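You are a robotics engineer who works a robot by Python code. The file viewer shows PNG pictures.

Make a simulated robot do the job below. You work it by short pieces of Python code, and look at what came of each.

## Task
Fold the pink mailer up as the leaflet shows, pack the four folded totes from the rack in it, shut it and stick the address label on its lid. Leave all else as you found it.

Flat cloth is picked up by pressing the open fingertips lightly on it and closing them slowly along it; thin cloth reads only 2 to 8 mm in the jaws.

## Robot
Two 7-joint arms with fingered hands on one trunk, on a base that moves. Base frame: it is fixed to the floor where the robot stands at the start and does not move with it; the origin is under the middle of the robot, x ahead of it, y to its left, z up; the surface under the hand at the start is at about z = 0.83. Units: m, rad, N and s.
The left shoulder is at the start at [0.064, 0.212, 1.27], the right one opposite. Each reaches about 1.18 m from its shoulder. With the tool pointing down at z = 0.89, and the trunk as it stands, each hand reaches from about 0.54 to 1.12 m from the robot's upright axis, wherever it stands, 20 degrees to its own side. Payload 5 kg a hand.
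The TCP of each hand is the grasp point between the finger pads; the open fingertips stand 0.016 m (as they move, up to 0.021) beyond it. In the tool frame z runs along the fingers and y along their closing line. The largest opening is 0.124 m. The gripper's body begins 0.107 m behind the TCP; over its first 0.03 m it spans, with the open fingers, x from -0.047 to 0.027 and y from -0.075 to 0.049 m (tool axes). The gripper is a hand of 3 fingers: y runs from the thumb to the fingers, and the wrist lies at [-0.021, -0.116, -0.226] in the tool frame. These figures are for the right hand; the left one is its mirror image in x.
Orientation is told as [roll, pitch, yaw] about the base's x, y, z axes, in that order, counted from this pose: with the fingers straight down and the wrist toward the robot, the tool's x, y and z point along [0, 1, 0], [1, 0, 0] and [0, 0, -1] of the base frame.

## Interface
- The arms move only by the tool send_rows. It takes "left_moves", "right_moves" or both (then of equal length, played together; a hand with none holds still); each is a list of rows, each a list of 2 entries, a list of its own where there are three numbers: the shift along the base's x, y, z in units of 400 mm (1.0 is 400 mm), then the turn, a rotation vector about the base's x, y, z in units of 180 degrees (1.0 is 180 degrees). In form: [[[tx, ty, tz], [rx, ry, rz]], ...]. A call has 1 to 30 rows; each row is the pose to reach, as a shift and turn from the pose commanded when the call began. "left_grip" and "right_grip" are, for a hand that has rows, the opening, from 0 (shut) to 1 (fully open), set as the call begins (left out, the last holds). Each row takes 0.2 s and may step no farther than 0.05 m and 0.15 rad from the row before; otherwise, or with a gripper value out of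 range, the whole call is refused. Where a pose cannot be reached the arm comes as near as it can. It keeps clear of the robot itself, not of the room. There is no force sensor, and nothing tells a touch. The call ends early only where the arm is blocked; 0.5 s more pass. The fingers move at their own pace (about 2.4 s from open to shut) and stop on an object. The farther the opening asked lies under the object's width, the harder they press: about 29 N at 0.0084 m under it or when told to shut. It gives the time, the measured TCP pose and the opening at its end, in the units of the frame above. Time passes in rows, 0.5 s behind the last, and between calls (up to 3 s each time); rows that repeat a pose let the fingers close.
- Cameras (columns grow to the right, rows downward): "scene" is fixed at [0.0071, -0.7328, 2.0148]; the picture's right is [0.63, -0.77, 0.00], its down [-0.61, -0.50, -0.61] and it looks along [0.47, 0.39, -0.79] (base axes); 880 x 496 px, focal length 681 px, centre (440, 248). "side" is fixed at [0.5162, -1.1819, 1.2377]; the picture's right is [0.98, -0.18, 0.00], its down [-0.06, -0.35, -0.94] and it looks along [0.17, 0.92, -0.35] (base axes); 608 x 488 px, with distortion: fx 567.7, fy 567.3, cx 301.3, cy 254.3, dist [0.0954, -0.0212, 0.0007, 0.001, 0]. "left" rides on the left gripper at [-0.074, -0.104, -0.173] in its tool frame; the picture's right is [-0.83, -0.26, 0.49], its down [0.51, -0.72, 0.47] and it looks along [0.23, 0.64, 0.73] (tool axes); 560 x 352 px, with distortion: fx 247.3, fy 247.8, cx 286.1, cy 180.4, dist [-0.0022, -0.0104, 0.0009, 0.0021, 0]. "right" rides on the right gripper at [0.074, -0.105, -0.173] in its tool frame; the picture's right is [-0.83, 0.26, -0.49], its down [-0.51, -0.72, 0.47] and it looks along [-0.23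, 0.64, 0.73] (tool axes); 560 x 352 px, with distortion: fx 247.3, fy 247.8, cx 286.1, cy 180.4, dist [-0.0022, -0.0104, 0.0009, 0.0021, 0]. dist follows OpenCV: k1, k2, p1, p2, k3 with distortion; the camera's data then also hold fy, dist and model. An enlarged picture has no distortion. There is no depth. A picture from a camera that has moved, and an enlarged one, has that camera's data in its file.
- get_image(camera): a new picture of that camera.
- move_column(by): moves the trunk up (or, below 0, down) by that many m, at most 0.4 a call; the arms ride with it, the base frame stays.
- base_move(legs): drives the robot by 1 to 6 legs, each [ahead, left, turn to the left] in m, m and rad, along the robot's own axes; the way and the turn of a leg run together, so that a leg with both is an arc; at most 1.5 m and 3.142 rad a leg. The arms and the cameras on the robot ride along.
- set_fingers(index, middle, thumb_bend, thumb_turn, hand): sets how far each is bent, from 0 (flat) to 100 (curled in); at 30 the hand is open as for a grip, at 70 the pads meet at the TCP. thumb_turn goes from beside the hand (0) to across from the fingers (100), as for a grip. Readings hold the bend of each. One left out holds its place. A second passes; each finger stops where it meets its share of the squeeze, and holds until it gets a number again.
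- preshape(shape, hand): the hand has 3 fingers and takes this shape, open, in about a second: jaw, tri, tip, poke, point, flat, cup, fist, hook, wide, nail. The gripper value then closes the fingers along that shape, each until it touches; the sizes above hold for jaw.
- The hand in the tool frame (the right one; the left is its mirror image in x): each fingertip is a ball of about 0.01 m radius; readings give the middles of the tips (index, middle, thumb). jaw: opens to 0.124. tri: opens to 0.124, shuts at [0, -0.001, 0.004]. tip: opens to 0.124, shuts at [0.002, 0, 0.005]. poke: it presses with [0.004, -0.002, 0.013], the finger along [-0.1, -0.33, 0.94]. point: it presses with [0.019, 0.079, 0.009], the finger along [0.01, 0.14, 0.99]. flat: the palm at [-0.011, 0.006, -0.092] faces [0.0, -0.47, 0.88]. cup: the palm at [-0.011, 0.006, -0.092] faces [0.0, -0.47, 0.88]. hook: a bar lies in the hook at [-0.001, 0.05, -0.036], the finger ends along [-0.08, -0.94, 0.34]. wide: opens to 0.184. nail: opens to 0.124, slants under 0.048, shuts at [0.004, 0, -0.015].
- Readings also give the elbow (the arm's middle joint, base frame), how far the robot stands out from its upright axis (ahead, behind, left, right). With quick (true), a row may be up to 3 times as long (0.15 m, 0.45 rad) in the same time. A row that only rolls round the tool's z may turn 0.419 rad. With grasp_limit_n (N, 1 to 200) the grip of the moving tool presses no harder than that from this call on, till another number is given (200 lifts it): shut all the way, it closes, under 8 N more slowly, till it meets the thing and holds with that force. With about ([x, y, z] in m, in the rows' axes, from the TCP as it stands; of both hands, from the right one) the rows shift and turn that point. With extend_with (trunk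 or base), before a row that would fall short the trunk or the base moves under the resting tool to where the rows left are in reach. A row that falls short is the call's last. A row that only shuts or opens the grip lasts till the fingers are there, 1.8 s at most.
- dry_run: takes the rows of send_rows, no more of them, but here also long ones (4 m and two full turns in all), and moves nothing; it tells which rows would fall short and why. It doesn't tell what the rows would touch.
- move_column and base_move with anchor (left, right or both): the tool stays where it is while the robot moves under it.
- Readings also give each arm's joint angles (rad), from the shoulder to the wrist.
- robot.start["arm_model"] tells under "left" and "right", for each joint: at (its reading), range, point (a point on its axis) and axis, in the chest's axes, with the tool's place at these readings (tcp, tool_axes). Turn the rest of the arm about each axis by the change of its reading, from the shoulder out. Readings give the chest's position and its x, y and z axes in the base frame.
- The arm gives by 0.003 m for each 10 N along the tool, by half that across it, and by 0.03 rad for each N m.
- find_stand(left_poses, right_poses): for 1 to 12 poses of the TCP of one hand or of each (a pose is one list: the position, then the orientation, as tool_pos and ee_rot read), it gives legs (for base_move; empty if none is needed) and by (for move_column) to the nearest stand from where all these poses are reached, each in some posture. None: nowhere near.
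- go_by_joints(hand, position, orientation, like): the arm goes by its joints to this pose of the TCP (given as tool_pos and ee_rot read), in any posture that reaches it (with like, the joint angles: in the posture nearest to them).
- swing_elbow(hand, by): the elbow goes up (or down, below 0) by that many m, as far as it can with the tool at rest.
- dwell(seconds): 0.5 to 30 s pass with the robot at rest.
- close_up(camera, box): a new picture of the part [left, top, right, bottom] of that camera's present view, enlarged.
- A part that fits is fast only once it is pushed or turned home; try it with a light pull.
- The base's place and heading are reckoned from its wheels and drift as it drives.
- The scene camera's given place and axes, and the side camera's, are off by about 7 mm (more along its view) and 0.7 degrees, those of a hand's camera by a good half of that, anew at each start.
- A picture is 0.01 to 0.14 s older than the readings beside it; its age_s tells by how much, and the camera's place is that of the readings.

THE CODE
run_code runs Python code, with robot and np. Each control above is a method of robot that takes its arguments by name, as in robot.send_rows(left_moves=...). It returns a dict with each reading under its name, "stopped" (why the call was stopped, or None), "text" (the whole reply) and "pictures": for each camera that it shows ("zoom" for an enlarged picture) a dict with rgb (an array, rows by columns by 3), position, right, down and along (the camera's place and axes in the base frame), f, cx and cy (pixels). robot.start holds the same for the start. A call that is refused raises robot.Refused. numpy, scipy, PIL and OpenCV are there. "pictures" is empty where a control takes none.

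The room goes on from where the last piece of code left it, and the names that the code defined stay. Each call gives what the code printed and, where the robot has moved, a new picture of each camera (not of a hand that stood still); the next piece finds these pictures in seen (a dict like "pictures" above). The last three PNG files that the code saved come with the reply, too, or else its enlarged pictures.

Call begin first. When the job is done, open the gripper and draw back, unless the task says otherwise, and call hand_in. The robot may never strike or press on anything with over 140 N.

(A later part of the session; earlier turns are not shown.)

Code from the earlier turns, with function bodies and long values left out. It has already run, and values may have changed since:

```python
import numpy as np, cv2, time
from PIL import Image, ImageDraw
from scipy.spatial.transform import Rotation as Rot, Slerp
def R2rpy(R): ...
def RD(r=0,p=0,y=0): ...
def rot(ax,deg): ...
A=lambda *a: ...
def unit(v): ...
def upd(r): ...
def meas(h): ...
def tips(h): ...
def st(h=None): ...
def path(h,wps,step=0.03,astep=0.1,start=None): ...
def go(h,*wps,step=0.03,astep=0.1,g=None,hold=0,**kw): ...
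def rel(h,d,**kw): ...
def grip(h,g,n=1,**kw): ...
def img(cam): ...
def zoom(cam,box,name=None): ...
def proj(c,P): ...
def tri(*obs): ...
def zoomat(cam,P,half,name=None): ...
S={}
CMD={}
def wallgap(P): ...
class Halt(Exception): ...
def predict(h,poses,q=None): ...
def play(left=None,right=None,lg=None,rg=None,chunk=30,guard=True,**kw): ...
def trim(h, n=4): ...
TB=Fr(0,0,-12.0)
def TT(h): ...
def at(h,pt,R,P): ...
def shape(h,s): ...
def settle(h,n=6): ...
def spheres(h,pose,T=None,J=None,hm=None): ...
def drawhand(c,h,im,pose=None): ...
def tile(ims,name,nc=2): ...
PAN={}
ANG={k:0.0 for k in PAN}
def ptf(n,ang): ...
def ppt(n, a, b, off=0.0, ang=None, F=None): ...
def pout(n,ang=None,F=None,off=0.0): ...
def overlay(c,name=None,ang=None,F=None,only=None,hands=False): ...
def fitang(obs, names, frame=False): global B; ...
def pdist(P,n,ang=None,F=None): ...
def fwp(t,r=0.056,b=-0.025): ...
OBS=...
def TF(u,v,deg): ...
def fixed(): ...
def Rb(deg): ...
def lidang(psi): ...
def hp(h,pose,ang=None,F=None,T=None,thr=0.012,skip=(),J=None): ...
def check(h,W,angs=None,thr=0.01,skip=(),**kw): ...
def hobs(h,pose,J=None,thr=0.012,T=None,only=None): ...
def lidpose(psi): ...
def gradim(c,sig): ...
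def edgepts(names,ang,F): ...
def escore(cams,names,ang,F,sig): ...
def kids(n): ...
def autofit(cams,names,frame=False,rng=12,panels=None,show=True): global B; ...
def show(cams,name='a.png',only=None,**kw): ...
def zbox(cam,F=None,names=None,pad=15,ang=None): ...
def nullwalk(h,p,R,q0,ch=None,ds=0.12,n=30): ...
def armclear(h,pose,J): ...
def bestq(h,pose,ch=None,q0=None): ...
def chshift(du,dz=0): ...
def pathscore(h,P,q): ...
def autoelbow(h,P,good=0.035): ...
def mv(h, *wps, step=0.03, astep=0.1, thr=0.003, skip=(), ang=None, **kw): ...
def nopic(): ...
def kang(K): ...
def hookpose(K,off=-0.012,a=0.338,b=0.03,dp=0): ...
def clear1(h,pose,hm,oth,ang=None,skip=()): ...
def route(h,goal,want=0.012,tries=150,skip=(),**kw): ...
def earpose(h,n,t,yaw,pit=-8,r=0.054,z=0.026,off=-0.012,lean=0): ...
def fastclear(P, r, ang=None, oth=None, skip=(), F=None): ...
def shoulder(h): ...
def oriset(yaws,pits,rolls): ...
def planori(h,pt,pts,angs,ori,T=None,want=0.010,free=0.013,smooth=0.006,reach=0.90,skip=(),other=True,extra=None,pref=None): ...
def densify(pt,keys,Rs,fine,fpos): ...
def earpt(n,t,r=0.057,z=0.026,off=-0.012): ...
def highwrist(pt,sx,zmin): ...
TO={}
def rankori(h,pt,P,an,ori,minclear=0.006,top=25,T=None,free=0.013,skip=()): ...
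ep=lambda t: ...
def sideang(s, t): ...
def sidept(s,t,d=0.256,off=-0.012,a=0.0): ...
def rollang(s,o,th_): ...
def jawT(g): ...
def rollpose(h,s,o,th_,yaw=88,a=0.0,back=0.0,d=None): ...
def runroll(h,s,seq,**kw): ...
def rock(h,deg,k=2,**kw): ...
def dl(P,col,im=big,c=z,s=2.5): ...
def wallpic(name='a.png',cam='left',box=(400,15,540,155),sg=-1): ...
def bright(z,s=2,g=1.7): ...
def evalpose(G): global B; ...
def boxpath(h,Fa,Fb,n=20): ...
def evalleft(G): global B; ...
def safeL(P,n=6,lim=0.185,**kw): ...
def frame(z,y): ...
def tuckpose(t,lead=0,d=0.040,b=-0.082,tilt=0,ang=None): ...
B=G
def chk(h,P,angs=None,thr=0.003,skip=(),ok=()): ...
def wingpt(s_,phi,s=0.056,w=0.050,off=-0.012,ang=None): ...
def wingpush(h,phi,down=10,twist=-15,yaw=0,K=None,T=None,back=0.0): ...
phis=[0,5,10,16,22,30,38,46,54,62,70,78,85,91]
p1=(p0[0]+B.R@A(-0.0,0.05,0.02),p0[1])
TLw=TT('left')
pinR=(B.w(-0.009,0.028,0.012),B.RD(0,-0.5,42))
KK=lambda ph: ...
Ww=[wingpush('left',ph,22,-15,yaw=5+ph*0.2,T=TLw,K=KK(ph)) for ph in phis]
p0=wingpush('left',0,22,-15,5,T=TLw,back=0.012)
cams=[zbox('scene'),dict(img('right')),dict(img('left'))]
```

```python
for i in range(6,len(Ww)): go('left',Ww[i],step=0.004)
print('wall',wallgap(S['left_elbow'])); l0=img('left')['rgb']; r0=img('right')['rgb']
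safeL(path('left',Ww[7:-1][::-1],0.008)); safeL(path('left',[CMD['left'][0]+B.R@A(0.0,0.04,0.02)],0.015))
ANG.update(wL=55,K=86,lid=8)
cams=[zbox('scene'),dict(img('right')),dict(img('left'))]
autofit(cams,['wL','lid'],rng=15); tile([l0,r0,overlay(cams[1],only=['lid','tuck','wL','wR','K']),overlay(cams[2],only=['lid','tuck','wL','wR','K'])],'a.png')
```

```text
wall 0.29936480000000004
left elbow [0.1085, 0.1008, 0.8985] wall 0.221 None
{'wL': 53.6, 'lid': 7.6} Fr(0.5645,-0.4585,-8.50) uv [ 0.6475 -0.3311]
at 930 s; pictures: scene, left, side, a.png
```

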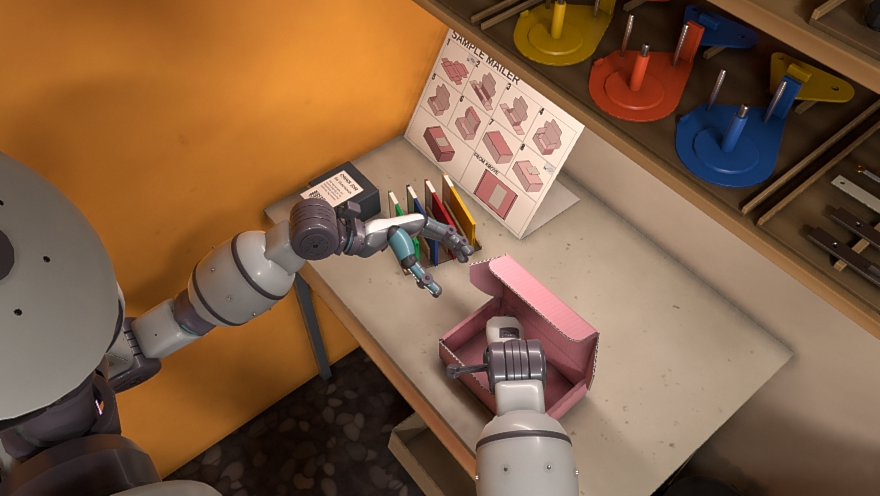

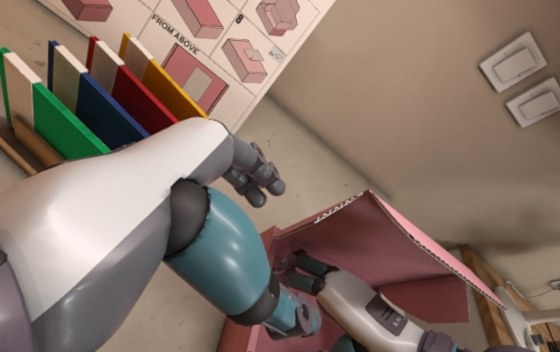

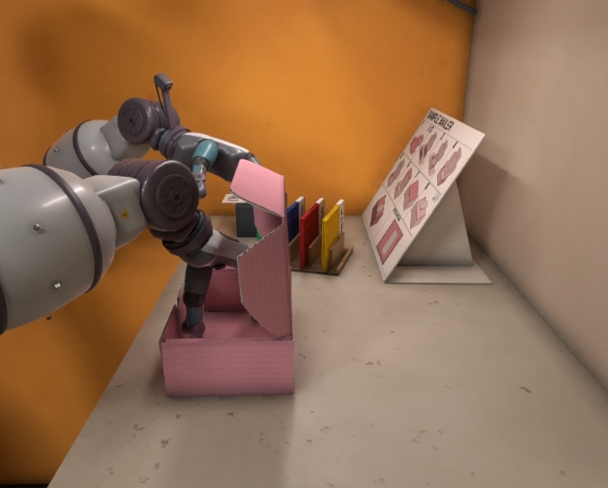

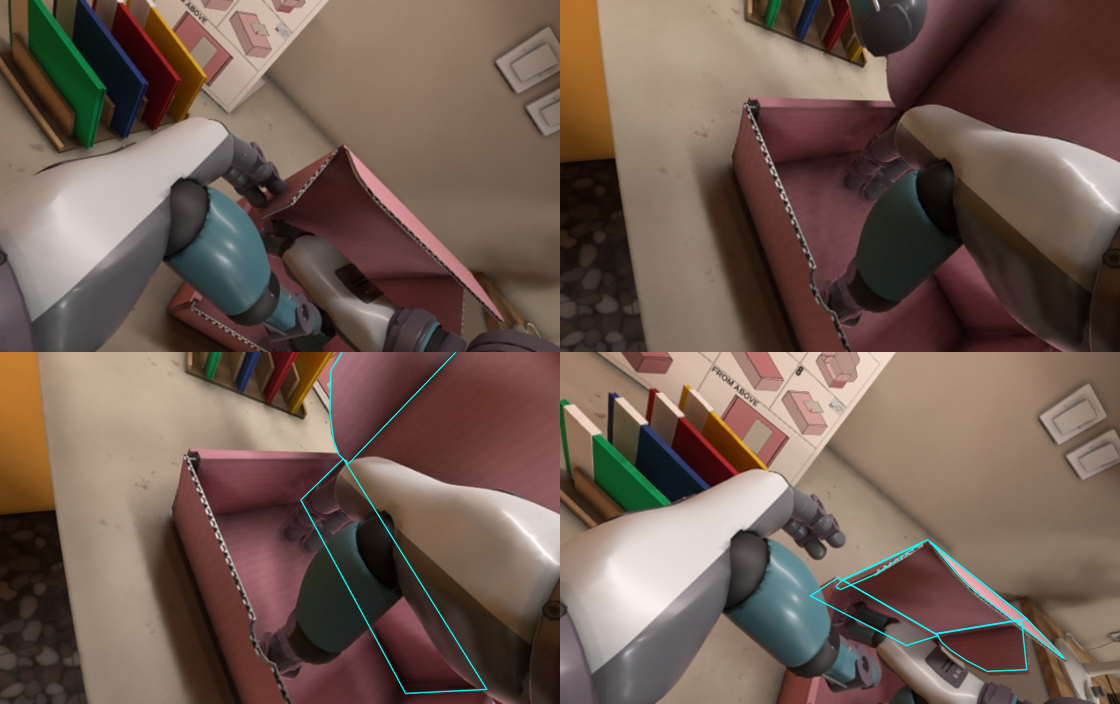

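```python
rel('right',(0,0,0.016),step=0.008); grip('right',0.45,n=3)
route('right',(B.w(-0.045,0.0,0.115),B.RD(0,-10,42)),want=0.008)
route('right',(B.w(-0.10,-0.22,0.14),B.RD(0,-10,44)))
z=zoom('left',[0,10,260,173]); c=dict(img('left')); zs=zoomat('scene',TB.w(0.73,0.02,0.06),75)
ims=[]
for cam in(z,zs):
    im=np.ascontiguousarray(cam['rgb']).copy()
    for k,(n,f,bo) in TO.items(): cv2.polylines(im,[np.round(proj(cam,[f,n,bo])*16).astype(np.int32)],False,(0,255,255),1,cv2.LINE_AA,4)
    ims.append(im)
tile(ims,'a.png'); print({k:[TB.l(x).round(4).tolist() for x in v] for k,v in TO.items()})
def totepose(k,depth=0.016,pit=0,roll=0,along=0.0):
    n,f,bo=TO[k]; d=unit((f-n)*A(1,1,0)); yaw=np.degrees(np.arctan2(d[1],d[0]))-90
    return ((n+f)/2+d*along+A(0,0,-depth),rot('z',yaw)@RD(roll,pit,0))
for k in TO:
    print(k,[(h,np.round(b[1:4],2).tolist() if b else None) for h in('left','right') for b in[bestq(h,totepose(k))]])
```

```text
route right vias 2
route right vias 0
{'green': [[0.6543, -0.035, 0.1086], [0.6936, 0.113, 0.1083], [0.6532, -0.033, 0.0076]], 'blue': [[0.6944, -0.0455, 0.1086], [0.7333, 0.1017, 0.1085], [0.6939, -0.0451, 0.0083]], 'red': [[0.7346, -0.0561, 0.1081], [0.7734, 0.0906, 0.1085], [0.7348, -0.0565, 0.0083]], 'yellow': [[0.7742, -0.0665, 0.1079], [0.8137, 0.0801, 0.1081], [0.7745, -0.0677, 0.0087]]}
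green [('left', [0.42, 0.11, 0.25]), ('right', [0.22, 0.16, 0.72])]
blue [('left', [0.47, 0.1, 0.25]), ('right', [0.22, 0.15, 0.72])]
red [('left', [0.4, 0.09, 0.38]), ('right', [0.22, 0.15, 0.72])]
yellow [('left', [0.57, 0.08, 0.24]), ('right', [0.19, 0.14, 0.71])]
at 937 s; pictures: scene, right, side, a.png
```

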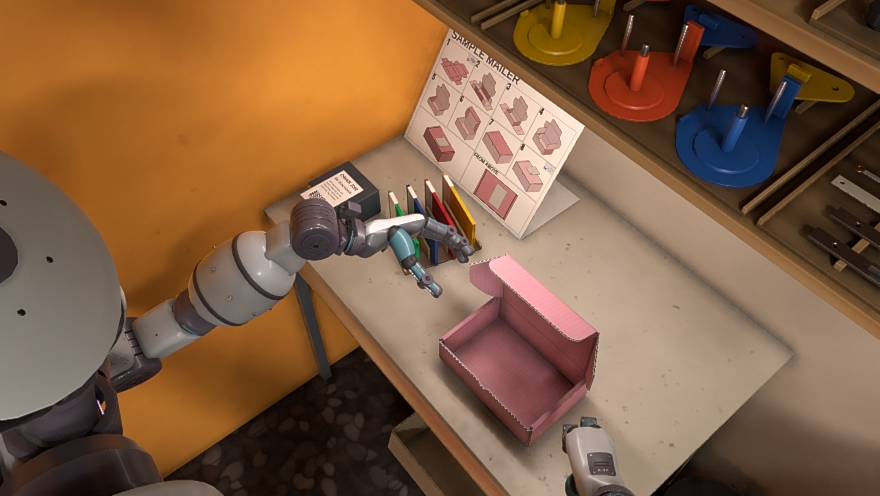

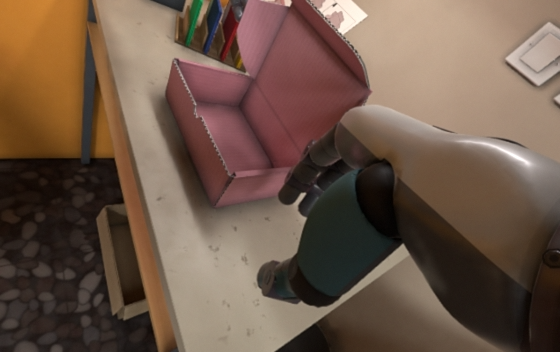

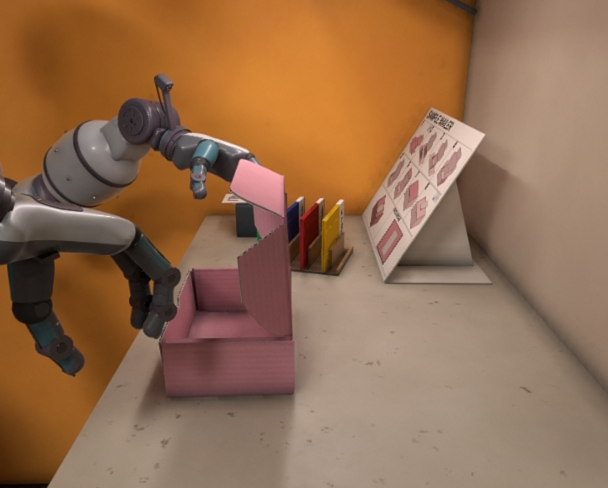

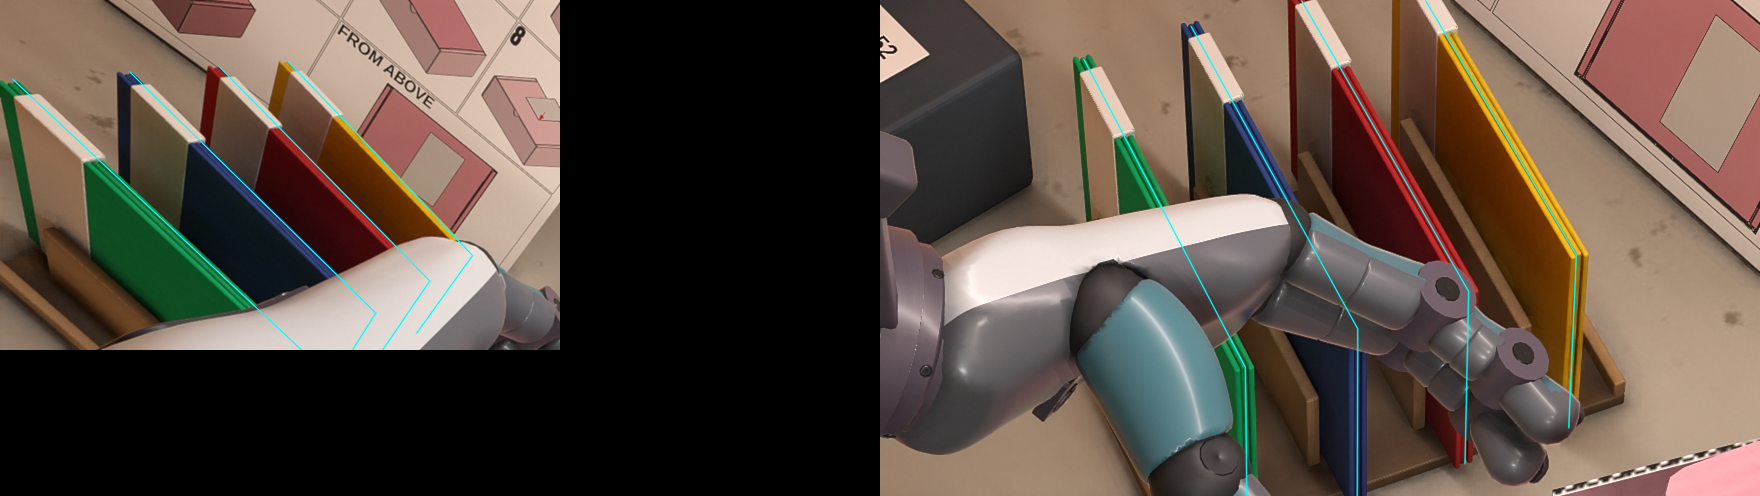

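```python
LEFTIN=['green','blue','red','yellow']
def toteclear(h,pose,T=None,skip=()):
    P,r,N=spheres(h,pose,T); out=[]
    for k in LEFTIN:
        if k in skip: continue
        n,f,bo=TO[k]; d=unit((f-n)*A(1,1,0)); m=np.cross(d,A(0,0,1)); c=(n+f)/2-A(0,0,0.05)
        Q=np.abs((P-c)@np.array([d,m,A(0,0,1)]).T)-A(0.077,0.0045,0.051); dd=np.linalg.norm(np.maximum(Q,0),axis=1)-r; i=dd.argmin(); out.append((k,N[i],round(float(dd[i])*1000,1)))
    return out
MX=A(-1,1,1)
for g in(0.16,0.22):
    for dep in(0.014,0.02): print(g,dep,toteclear('left',totepose('green',dep),jawT(g)*MX)[:2])
DEP=0.016
def totepts(pose,dep=DEP):
    p,R=pose; return np.array([p+R@A(x,0,z-dep) for x in np.linspace(-0.077,0.077,12) for z in np.linspace(0,0.101,9)])
def totebox(pose):
    P=totepts(pose); return min((round(float(pdist(P,n).min()-0.0045)*1000,1),n) for n in PAN if n!='base'),round(float(B.l(P)[:,2].min()-0.003)*1000,1)
def laypose(th_,zb,ab=0.060,b=0.0):
    R=B.RD(0,-th_,0); return at('left',A(0,0,0.1005-DEP),R,B.w(ab,b,zb))
for th_ in(30,36,42):
    for zb in(0.008,0.032):
        p=laypose(th_,zb); print(th_,zb,B.l(p[0]).round(3),totebox(p),hp('left',p,T=jawT(0.06)*MX,thr=0.015),hp('left',p,T=jawT(0.3)*MX,thr=0.008),np.round(bestq('left',p)[1:4],2))
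```

```text
0.16 0.014 [('green', 'middle3', 4.4), ('blue', 'middle2', -12.0)]
0.16 0.02 [('green', 'middle3', 4.4), ('blue', 'middle2', -12.0)]
0.22 0.014 [('green', 'middle3', 8.1), ('blue', 'middle2', -12.0)]
0.22 0.02 [('green', 'middle3', 8.1), ('blue', 'index2', -12.0)]
30 0.008 [0.018 0.    0.081] ((10.1, 'K'), 4.6) [] [] [0.54 0.12 0.26]
30 0.032 [0.018 0.    0.105] ((11.8, 'K'), 28.6) [] [] [0.51 0.13 0.26]
36 0.008 [ 0.01  -0.     0.076] ((10.1, 'K'), 4.6) [] [] [0.49 0.12 0.38]
36 0.032 [ 0.01 -0.    0.1 ] ((11.8, 'K'), 28.6) [] [] [0.51 0.13 0.27]
42 0.008 [ 0.003 -0.     0.071] ((10.1, 'K'), 4.6) [('F', 'thumb1', 11.8)] [('F', 'thumb1', 6.2)] [0.5  0.12 0.38]
42 0.032 [ 0.003 -0.     0.095] ((11.7, 'K'), 28.6) [] [] [0.53 0.12 0.3 ]
at 937 s; pictures: none, as the robot has not moved
```

```python
for pit in(0,8,15):
  for g in(0.15,):
    for dep in(0.010,0.015):
        p=totepose('yellow',dep,pit); print(pit,g,dep,toteclear('left',p,jawT(g)*MX)[2:],hobs('left',p,T=jawT(g)*MX,thr=0.03),np.round(bestq('left',p)[1:4],2))
c=dict(img('side')); z=zoom('side',[0,230,220,400]); im=np.ascontiguousarray(z['rgb']).copy(); drawhand(z,'right',im); Image.fromarray(im).save('a.png')
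```

```text
0 0.15 0.01 [('red', 'thumb3', 3.3), ('yellow', 'middle3', 3.8)] [('rack', 'index2', -11.4)] [0.56 0.09 0.24]
0 0.15 0.015 [('red', 'thumb2', 0.8), ('yellow', 'middle3', 3.8)] [('rack', 'index2', -12.0)] [0.57 0.08 0.24]
8 0.15 0.01 [('red', 'thumb3', 5.2), ('yellow', 'middle3', 2.9)] [('rack', 'index2', -12.0)] [0.44 0.09 0.24]
8 0.15 0.015 [('red', 'thumb3', 5.2), ('yellow', 'middle3', 2.9)] [('rack', 'index2', -12.0)] [0.45 0.09 0.24]
15 0.15 0.01 [('red', 'thumb3', 5.3), ('yellow', 'middle3', 1.9)] [('rack', 'index2', -12.0), ('leaf1', 'middle1', 28.5)] [0.35 0.09 0.24]
15 0.15 0.015 [('red', 'thumb3', 5.3), ('yellow', 'middle3', 1.9)] [('rack', 'index2', -12.0), ('leaf1', 'middle1', 25.1)] [0.35 0.09 0.24]
at 937 s; pictures: a.png
```

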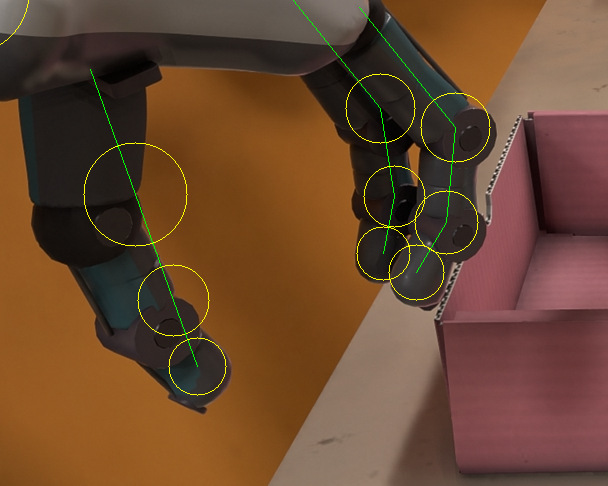

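```python
cs=np.array(img('side')['position']); Pp=TB.w(0.62,-0.58,0.22); v=unit(Pp-cs)
Rr=frame(np.cross(v,np.cross(A(0,0,-1),v)),np.cross(v,A(0,0,1))); print(np.degrees(R2rpy(Rr)),bestq('right',(Pp,Rr))[1:3])
route('right',(Pp,Rr))
def profile(h,cam='side',x0=0.0,ylim=(-0.09,0.09),zlim=(-0.12,0.03),res=0.00025):
    p,R=meas(h); z=zoomat(cam,p+R@A(0,0,-0.04),125)
    ys=np.arange(ylim[0],ylim[1],res); zs=np.arange(zlim[0],zlim[1],res); Y,Z=np.meshgrid(ys,zs)
    P=p+np.c_[np.full(Y.size,x0),Y.ravel(),Z.ravel()]@R.T; uv=proj(z,P).reshape(*Y.shape,2).astype(np.float32)
    o=cv2.remap(np.ascontiguousarray(z['rgb']),uv[...,0],uv[...,1],cv2.INTER_CUBIC); o=np.clip(o*1.7,0,255).astype(np.uint8)
    for y in np.arange(ylim[0],ylim[1],0.01):
        for zz in np.arange(zlim[0],zlim[1],0.01): cv2.circle(o,(int(round((y-ylim[0])/res)),int(round((zz-zlim[0])/res))),2 if abs(y)<1e-6 or abs(zz)<1e-6 else 1,(0,255,255),-1)
    for t in TT(h): cv2.circle(o,(int(round((t[1]-ylim[0])/res)),int(round((t[2]-zlim[0])/res))),40,(0,255,0),1)
    return o
grip('right',0.15,n=3,grasp_limit_n=200); settle('right'); o1=profile('right')
shape('right','nail'); grip('right',0.15,n=6); settle('right'); o2=profile('right')
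shape('right','tip'); grip('right',0.15,n=6); settle('right'); o3=profile('right')
tile([o1,o2,o3],'a.png',3)
```

```text
[-21.1441   0.       3.5743] (0.32146190893222437, 0.1684)
route right vias 0
right bend [64.0, 64.0, 64.0, 100.0] tips [[0.008, 0.019, 0.005], [-0.0154, 0.0194, 0.0041], [0.0009, -0.0205, 0.003]]
right bend [72.0, 93.0, 50.0, 100.0] tips [[0.0049, 0.0206, -0.0155], [-0.0131, -0.0037, -0.0569], [0.0025, -0.0207, -0.0172]]
right bend [63.0, 93.0, 64.0, 100.0] tips [[0.0014, 0.0186, 0.0052], [-0.0129, -0.0033, -0.056], [0.0009, -0.0198, 0.003]]
at 951 s; pictures: scene, right, side
```

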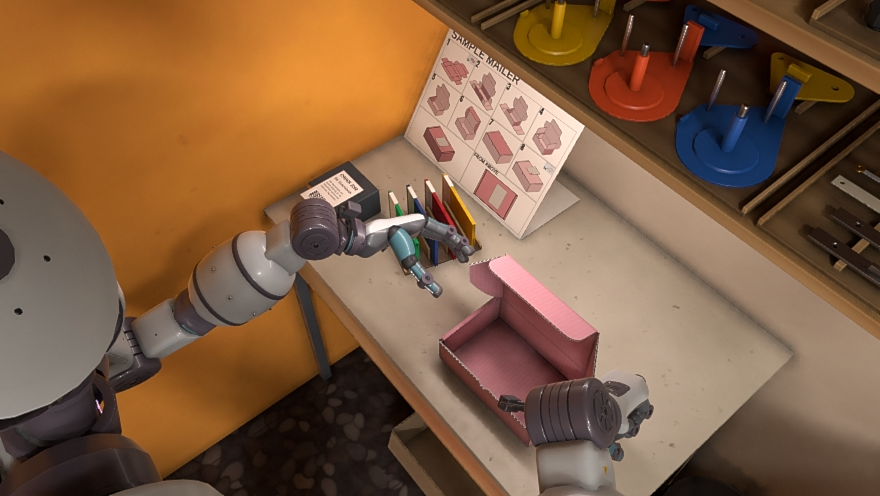

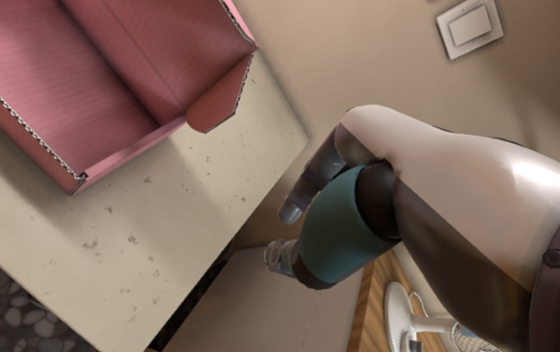

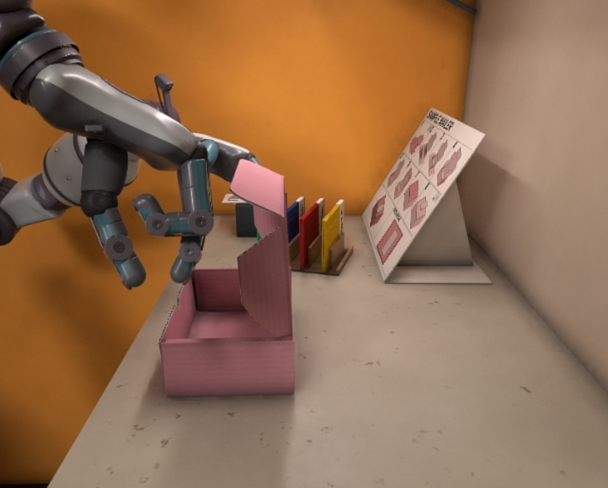

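View /workdir/runs/start0/a.png

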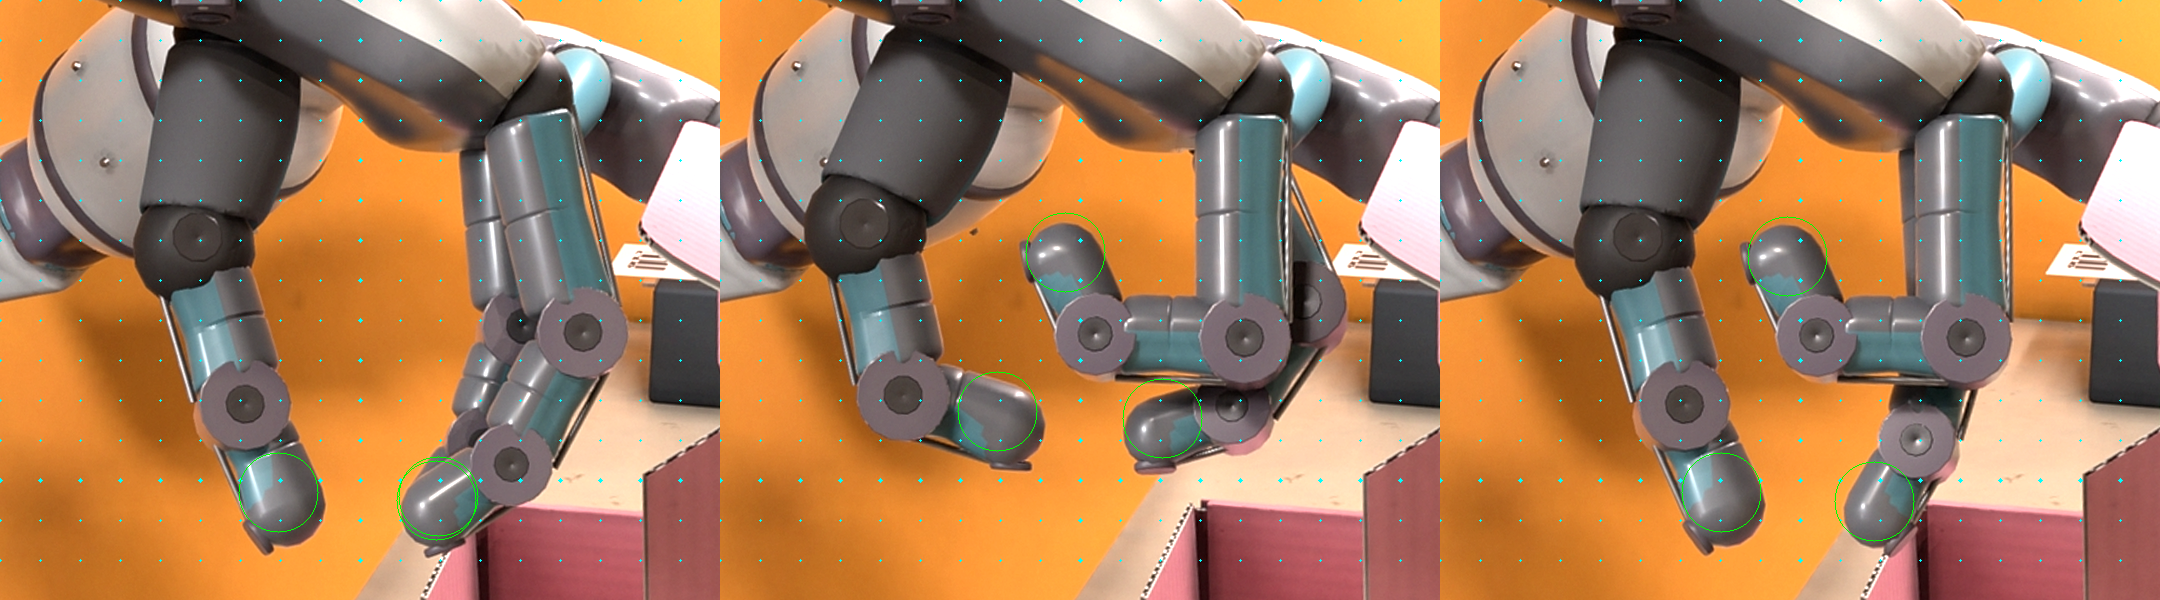

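```python
shape('right','jaw'); grip('right',0.3,n=2); settle('right')
VIEWR=(B.w(-0.06,-0.22,0.19),B.RD(0,-5,55)); route('right',VIEWR)
grip('left',0.15,n=6,grasp_limit_n=200); settle('left')
PIT=8
def tgrasp(k,up=0.0):
    p,R=totepose(k,DEP-up,PIT); return (p+unit((R@A(0,1,0))*A(1,1,0))*0.0015,R)
DEP=0.014
route('left',tgrasp('yellow',0.05),want=0.015); print('wall',wallgap(S['left_elbow'])); trim('left',2)
go('left',tgrasp('yellow',0.035))
z=zoom('left',[130,100,430,352]); im=np.ascontiguousarray(z['rgb']).copy()
for k,(n,f,bo) in TO.items(): cv2.polylines(im,[np.round(proj(z,[f,n,bo])*16).astype(np.int32)],False,(0,255,255),1,cv2.LINE_AA,4)
zs=zoomat('side',tgrasp('yellow')[0],60); tile([im,zs['rgb']],'a.png')
```

```text
right bend [58.0, 58.0, 57.0, 100.0] tips [[0.0077, 0.0278, 0.0052], [-0.0159, 0.0279, 0.0051], [0.0003, -0.0292, 0.0032]]
route right vias 0
left bend [64.0, 64.0, 64.0, 100.0] tips [[-0.0085, 0.019, 0.0051], [0.0164, 0.0193, 0.0055], [-0.0002, -0.0204, 0.0029]]
route left vias 0
autoelbow left (np.float64(0.0), 0.35, 0.097, 0.101) -> (np.float64(0.0), 0.3, 0.097, 0.211) by -0.026
left elbow [0.088, 0.0333, 0.8756] wall 0.291 None
Traceback (most recent call last):
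  File "code175", line 9, in <module>
    route('left',tgrasp('yellow',0.05),want=0.015); print('wall',wallgap(S['left_elbow'])); trim('left',2)
    ~~~~~^^^^^^^^^^^^^^^^^^^^^^^^^^^^^^^^^^^^^^^^^
Halt: left elbow would come to 0.133 of the wall
at 963 s; pictures: scene, right, left, side
```

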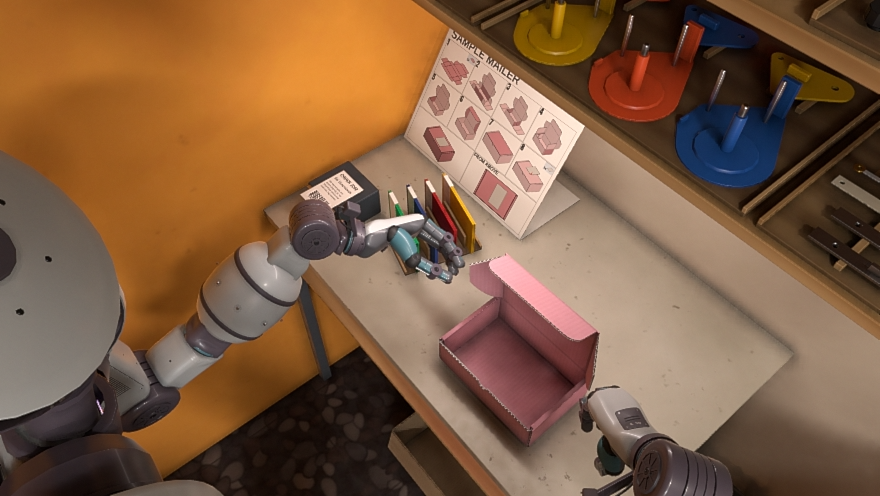

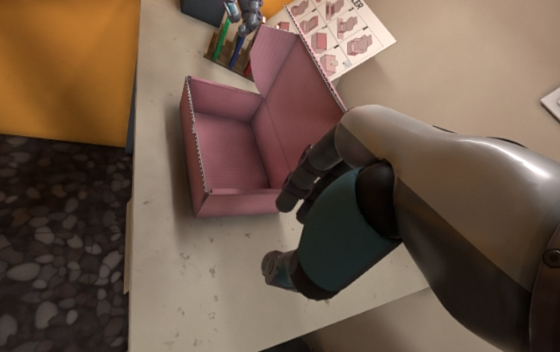

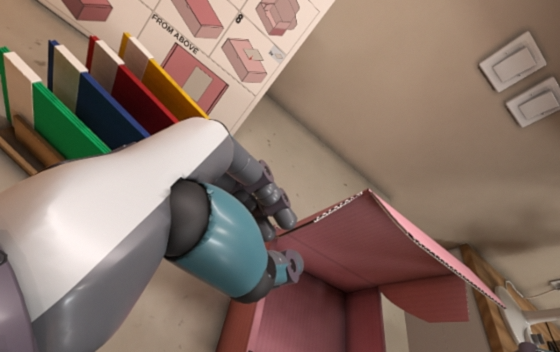

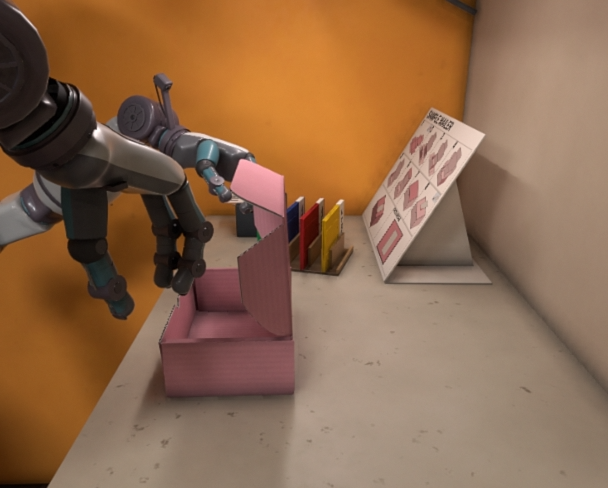

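```python
def safeL(P,n=3,lim=0.195,**kw):
    for i in range(0,len(P),n):
        for k in range(3):
            g=min(wallgap(x[3][3]) for x in predict('left',P[i:i+n]))
            if g>=lim: break
            z0=S['left_elbow'][2]; upd(robot.swing_elbow(hand='left',by=-0.015))
            if z0-S['left_elbow'][2]<0.003: break
        play(left=P[i:i+n],**kw); kw.pop('lg',None)
        if wallgap(S['left_elbow'])<0.16: print('wall',round(wallgap(S['left_elbow']),3))
P=chk('left',path('left',[tgrasp('yellow',0.06)],0.025),thr=0.008)
safeL(P); print('wall',wallgap(S['left_elbow']),S['left_elbow']); trim('left',2)
go('left',tgrasp('yellow',0.035))
def totelook():
    z=zoom('left',[130,100,430,352]); im=np.ascontiguousarray(z['rgb']).copy()
    for k in LEFTIN:
        n,f,bo=TO[k]; cv2.polylines(im,[np.round(proj(z,[f,n,bo])*16).astype(np.int32)],False,(0,255,255),1,cv2.LINE_AA,4)
    zs=zoomat('scene',CMD['left'][0],50); tile([im,zs['rgb']],'a.png')
totelook()
```

```text
wall 0.20251280000000002 [0.3567, 0.065, 1.0193]
trim left [ 0.4 -1.6 -0.4] [0.09 0.17 0.14]
at 973 s; pictures: scene, left, side, a.png
```

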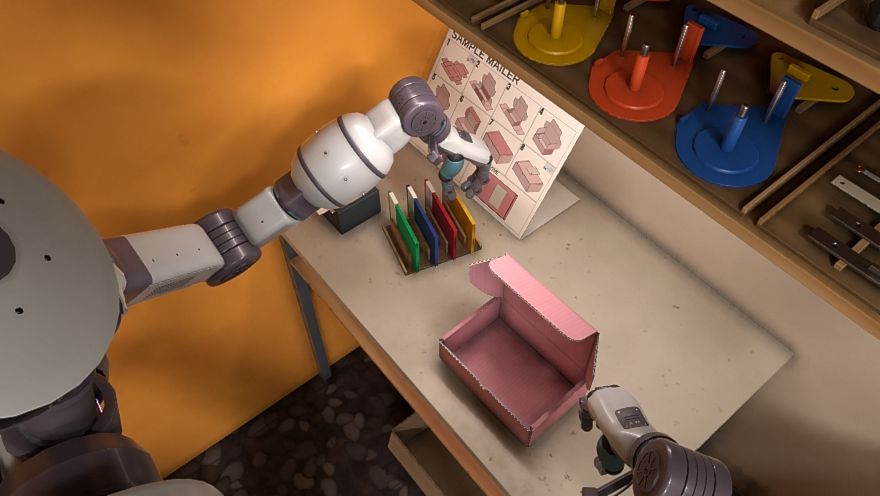

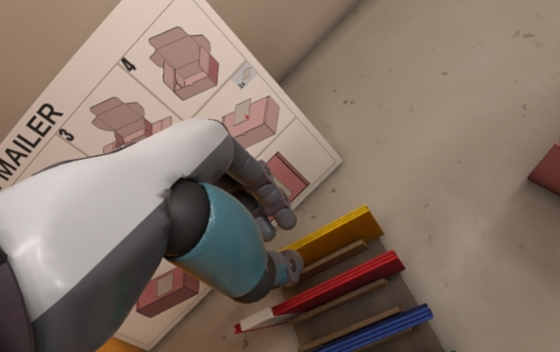

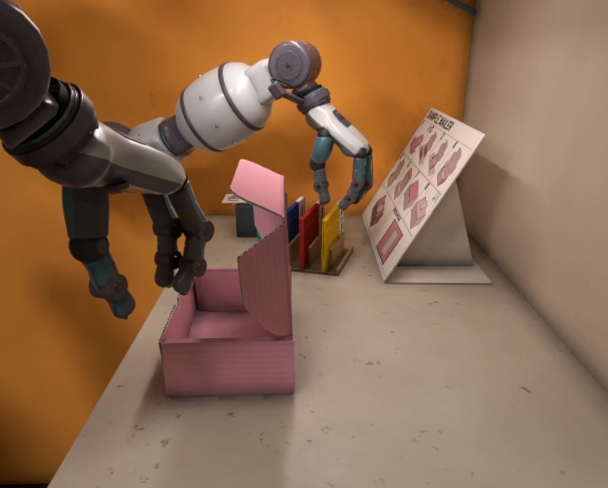

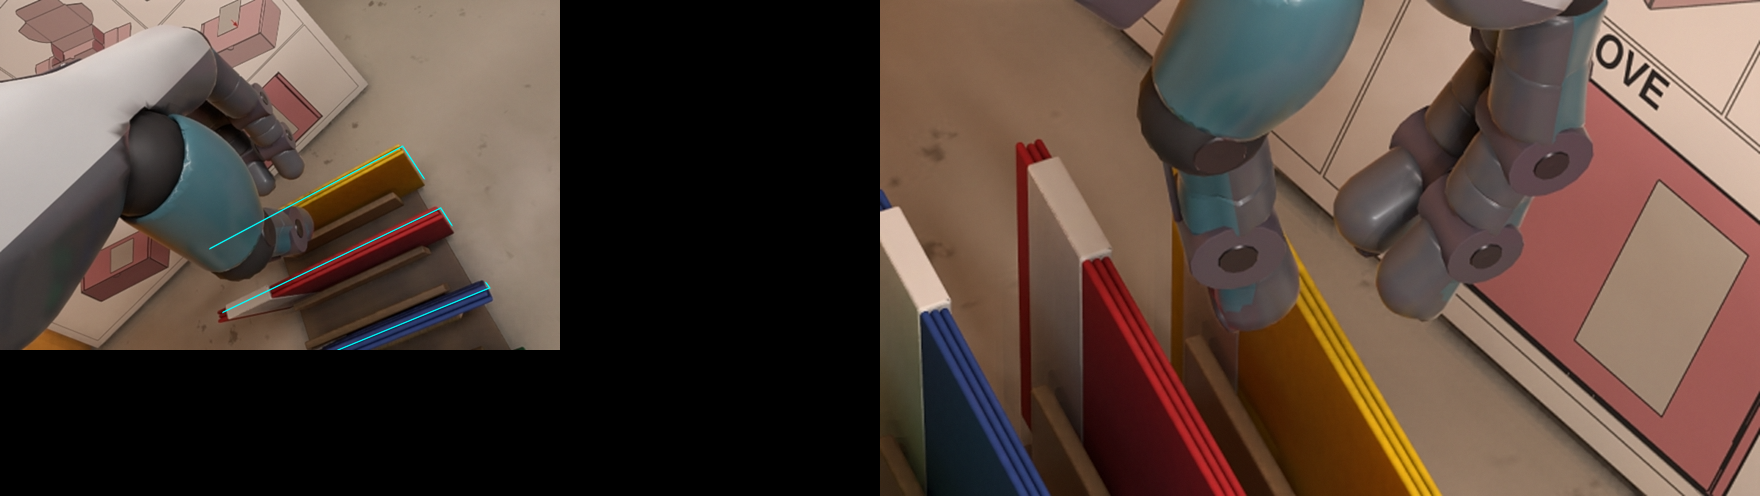

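```python
def picktote(k):
    safeL(path('left',[tgrasp(k)],0.008),n=6); p,R=meas('left'); e=(p-CMD['left'][0])*1000
    grip('left',0.0,n=4,grasp_limit_n=10); print(k,'err',e.round(1),'gap',S['left_finger_gap'],TT('left').tolist())
    assert 0.003<S['left_finger_gap']<0.014
    P=path('left',[tgrasp(k,0.02)],0.007)+path('left',[tgrasp(k,0.118)],0.02,start=tgrasp(k,0.02))
    chk('left',P,thr=0.01,skip=('rack',)); safeL(P,n=4); LEFTIN.remove(k); print('gap',S['left_finger_gap'],'wall',wallgap(S['left_elbow']))
picktote('yellow')
zs=zoomat('side',CMD['left'][0]+A(0,0,-0.06),90); zc=zoomat('scene',CMD['left'][0]+A(0,0,-0.08),90); tile([zs['rgb'],zc['rgb']],'a.png')
```

```text
yellow err [ 1.  -0.   0.7] gap 0.0061 [[-0.0086, 0.0107, 0.0048], [0.0152, 0.0107, 0.0054], [0.0007, -0.014, 0.0022]]
gap 0.0063 wall 0.19686480000000003
at 979 s; pictures: scene, left, side, a.png
```

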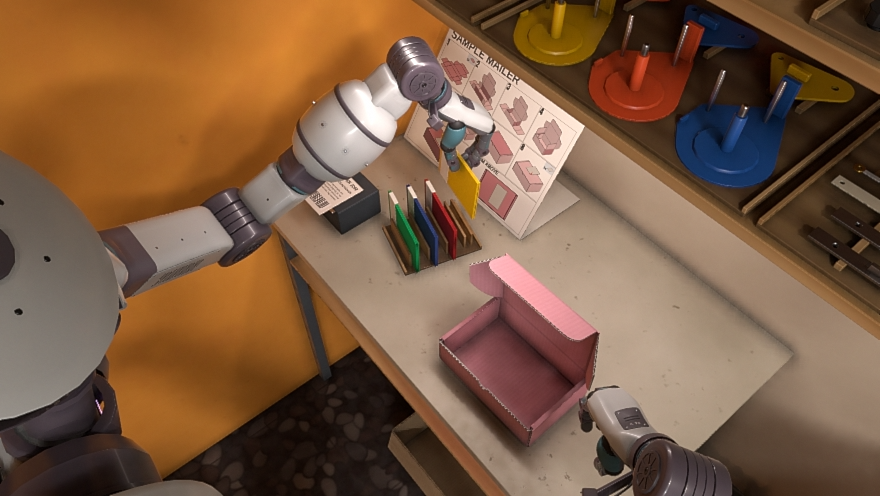

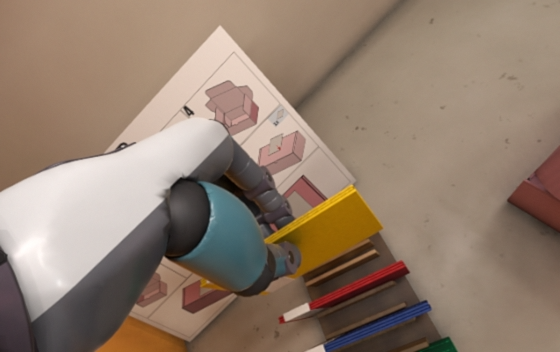

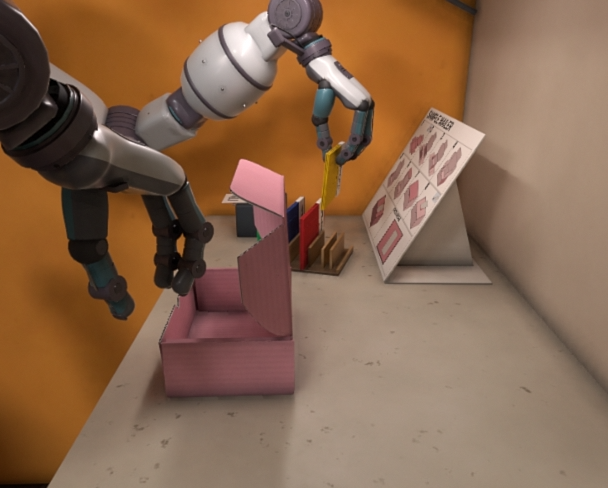

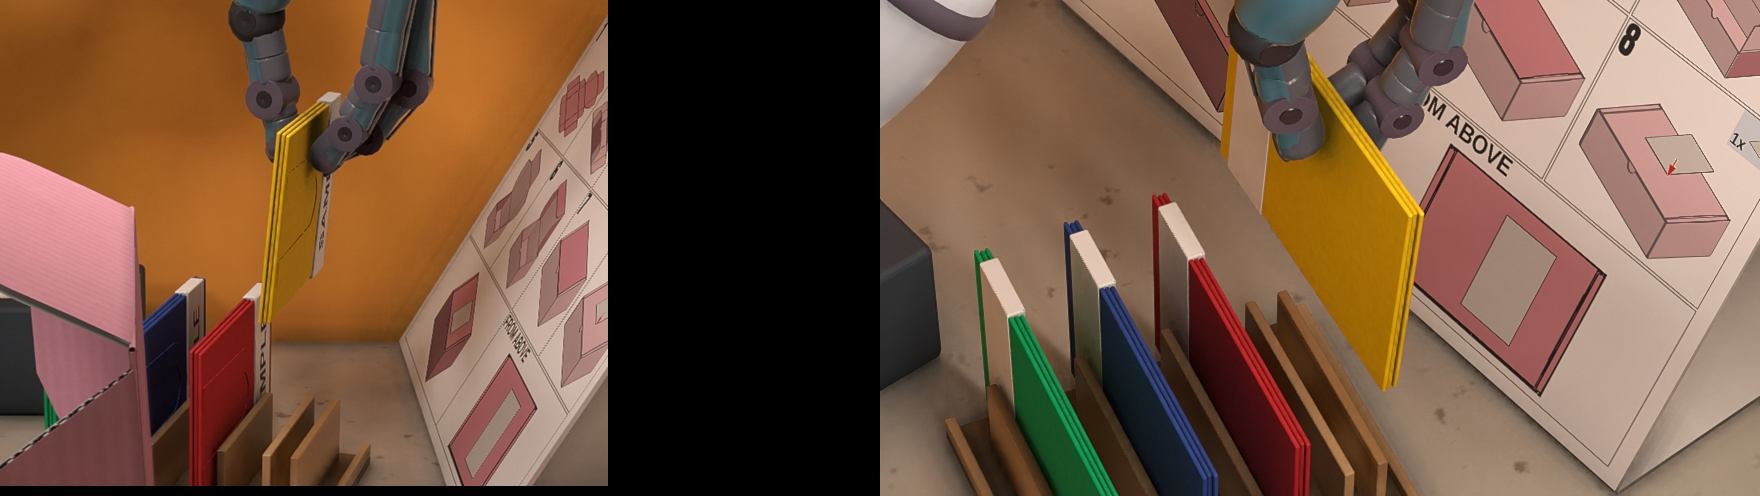

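```python
REL=4.0; TD=A(0,np.sin(np.radians(REL)),np.cos(np.radians(REL)))
def totepts(pose):
    p,R=pose; return np.array([p+R@(A(x,-0.001,0)+TD*(z-DEP)) for x in np.linspace(-0.077,0.077,12) for z in np.linspace(0,0.101,9)])
def laypose(th_,zb,ab=0.060,b=0.0):
    R=B.RD(0,-(th_-REL),0); return at('left',A(0,-0.001,0)+TD*(0.1005-DEP),R,B.w(ab,b,zb))
def toteok(P,thr=0.006):
    for i,p in enumerate(P):
        (d,n),z=totebox(p); Q=TB.l(totepts(p)); lo,hi=OBS['rack']; dr=np.linalg.norm(np.maximum(0,np.maximum(np.array(lo)-Q,Q-np.array(hi))),axis=1).min()
        if d<thr*1000 or (dr<0.004 and LEFTIN): raise Halt('tote row %d: %s %s rack %.3f'%(i,n,d,dr))
    return P
def carrytote(n):
    Rl=B.RD(0,-34,0); zb=0.003+0.008*n+0.004+0.003
    wps=[(TB.w(0.64,-0.06,0.215),Rot.from_rotvec(Rot.from_matrix(Rl@CMD['left'][1].T).as_rotvec()*0.6).as_matrix()@CMD['left'][1]),(B.w(-0.075,0.12,0.185),Rl),(B.w(-0.06,0.0,0.165),Rl),laypose(38,zb+0.03,0.052)]
    P=toteok(chk('left',path('left',wps,0.028),thr=0.008)); safeL(P)
    P=toteok(chk('left',path('left',[laypose(40,zb)],0.008),thr=0.005)); safeL(P,n=6); print('gap',S['left_finger_gap'])
carrytote(0)
z=zoom('right',[140,40,380,230]); im=np.ascontiguousarray(z['rgb']).copy(); Q=totepts(meas('left')).reshape(12,9,3)
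cv2.polylines(im,[np.round(proj(z,[Q[0,0],Q[0,-1],Q[-1,-1],Q[-1,0]])*16).astype(np.int32)],True,(0,255,255),1,cv2.LINE_AA,4); Image.fromarray(im).save('a.png')
```

```text
gap 0.0077
at 990 s; pictures: scene, left, side, a.png
```

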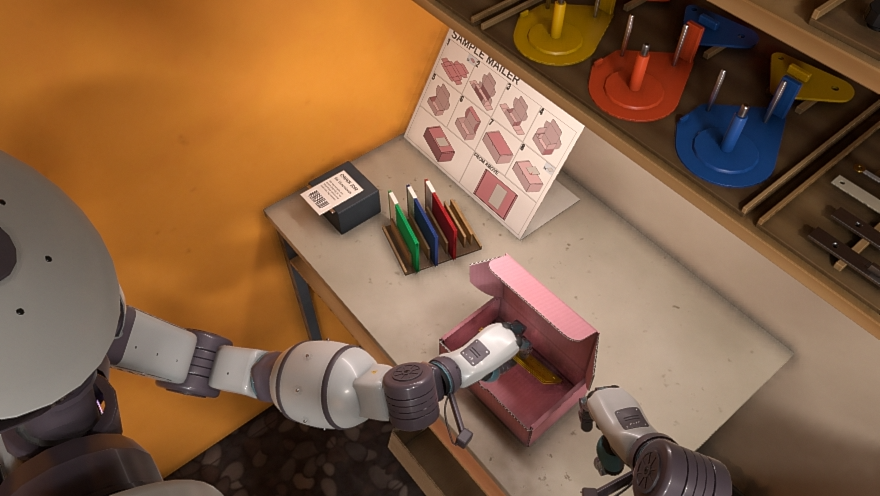

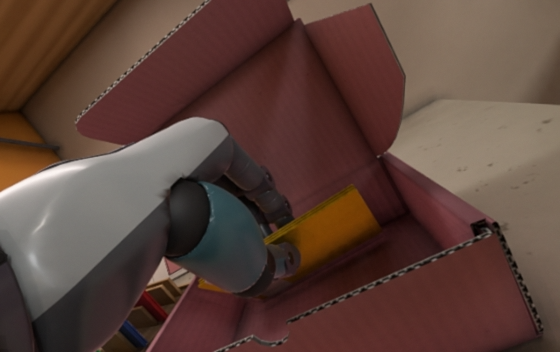

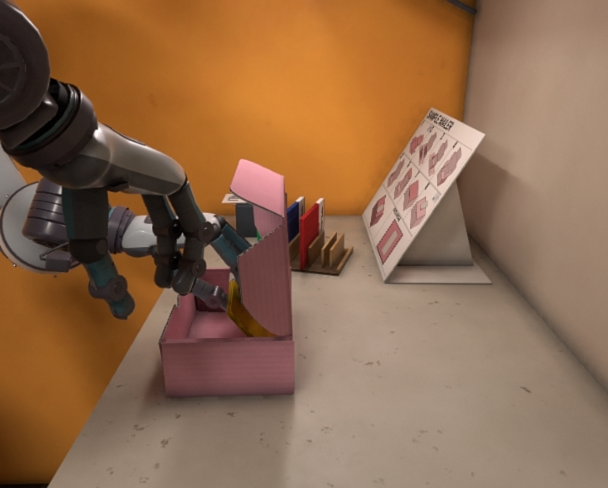

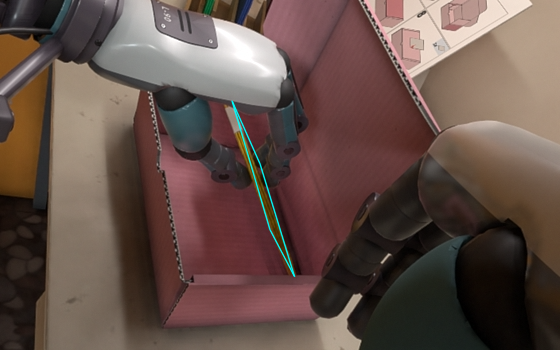

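```python
def laytote(n):
    go('left',CMD['left'][0]+A(0,0,-0.002)); grip('left',0.2,n=3)
    tht=TT('left')[2]; z0=0.008*n
    W=[at('left',tht,B.RD(0,-26,0),B.w(-0.021,0,0.052+z0)),at('left',tht,B.RD(0,-16,0),B.w(-0.033,0,0.042+z0)),at('left',tht,B.RD(0,-14,0),B.w(-0.040,0,0.044+z0))]
    safeL(path('left',W,0.005,0.06),n=8); r=zoom('right',[140,40,380,230])['rgb']
    W2=[at('left',tht,B.RD(0,-16,0),B.w(-0.045,0,0.07+z0)),at('left',tht,B.RD(0,-20,0),B.w(-0.075,0.02,0.125))]
    return r,W2
r,W2=laytote(0); Image.fromarray(r).save('a.png')
```

```text
at 995 s; pictures: scene, left, side, a.png
```

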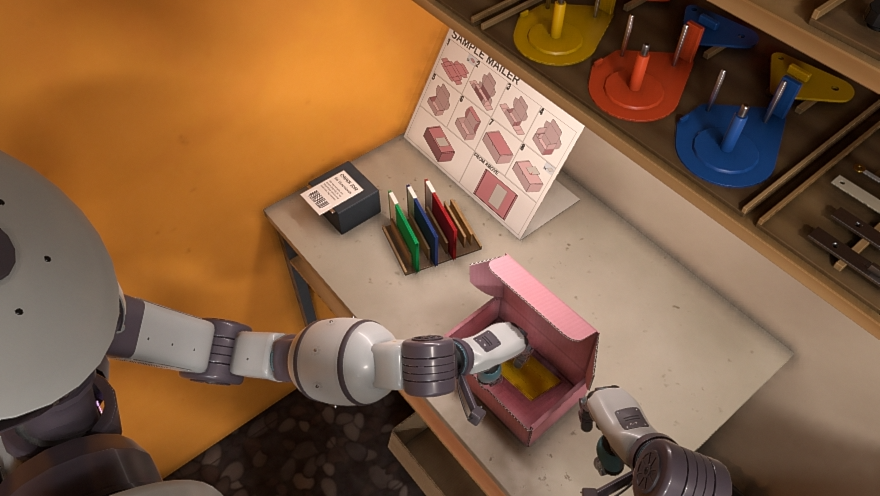

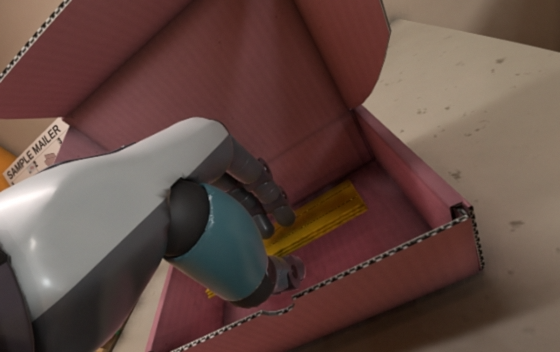

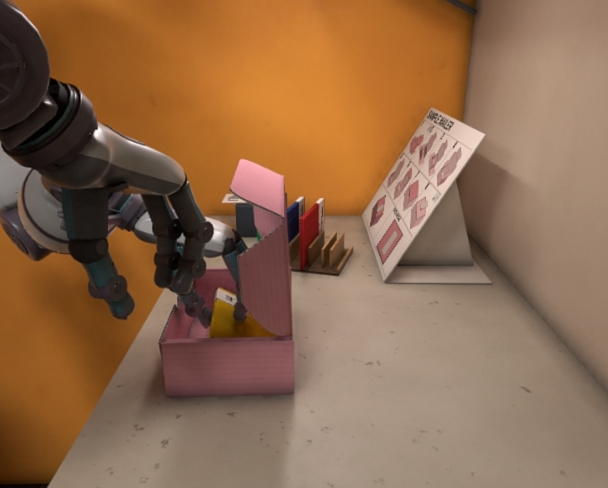

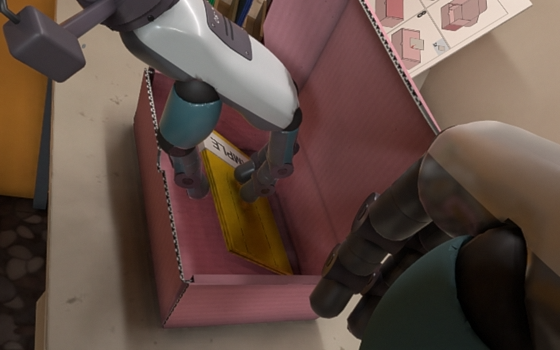

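```python
zr=zoom('right',[140,40,380,230]); cl=dict(img('left'))
print('front right',[B.l(x).round(4) if i==0 else x for i,x in enumerate(tri((zr,(229,249)),(cl,(366,208))))])
print('back right',[B.l(x).round(4) if i==0 else x for i,x in enumerate(tri((zr,(292,274)),(cl,(350,180))))])
print(B.l(tips('left')).round(4))
```

```text
front right [array([-0.0251, -0.0717,  0.0507]), [0.1, 0.1]]
back right [array([ 0.062 , -0.0707,  0.0056]), [0.7, 0.7]]
[[ 0.0079 -0.0063  0.0568]
 [ 0.0078  0.0164  0.0565]
 [-0.0384  0.002   0.0456]]
at 995 s; pictures: 1233_zoom.png
```

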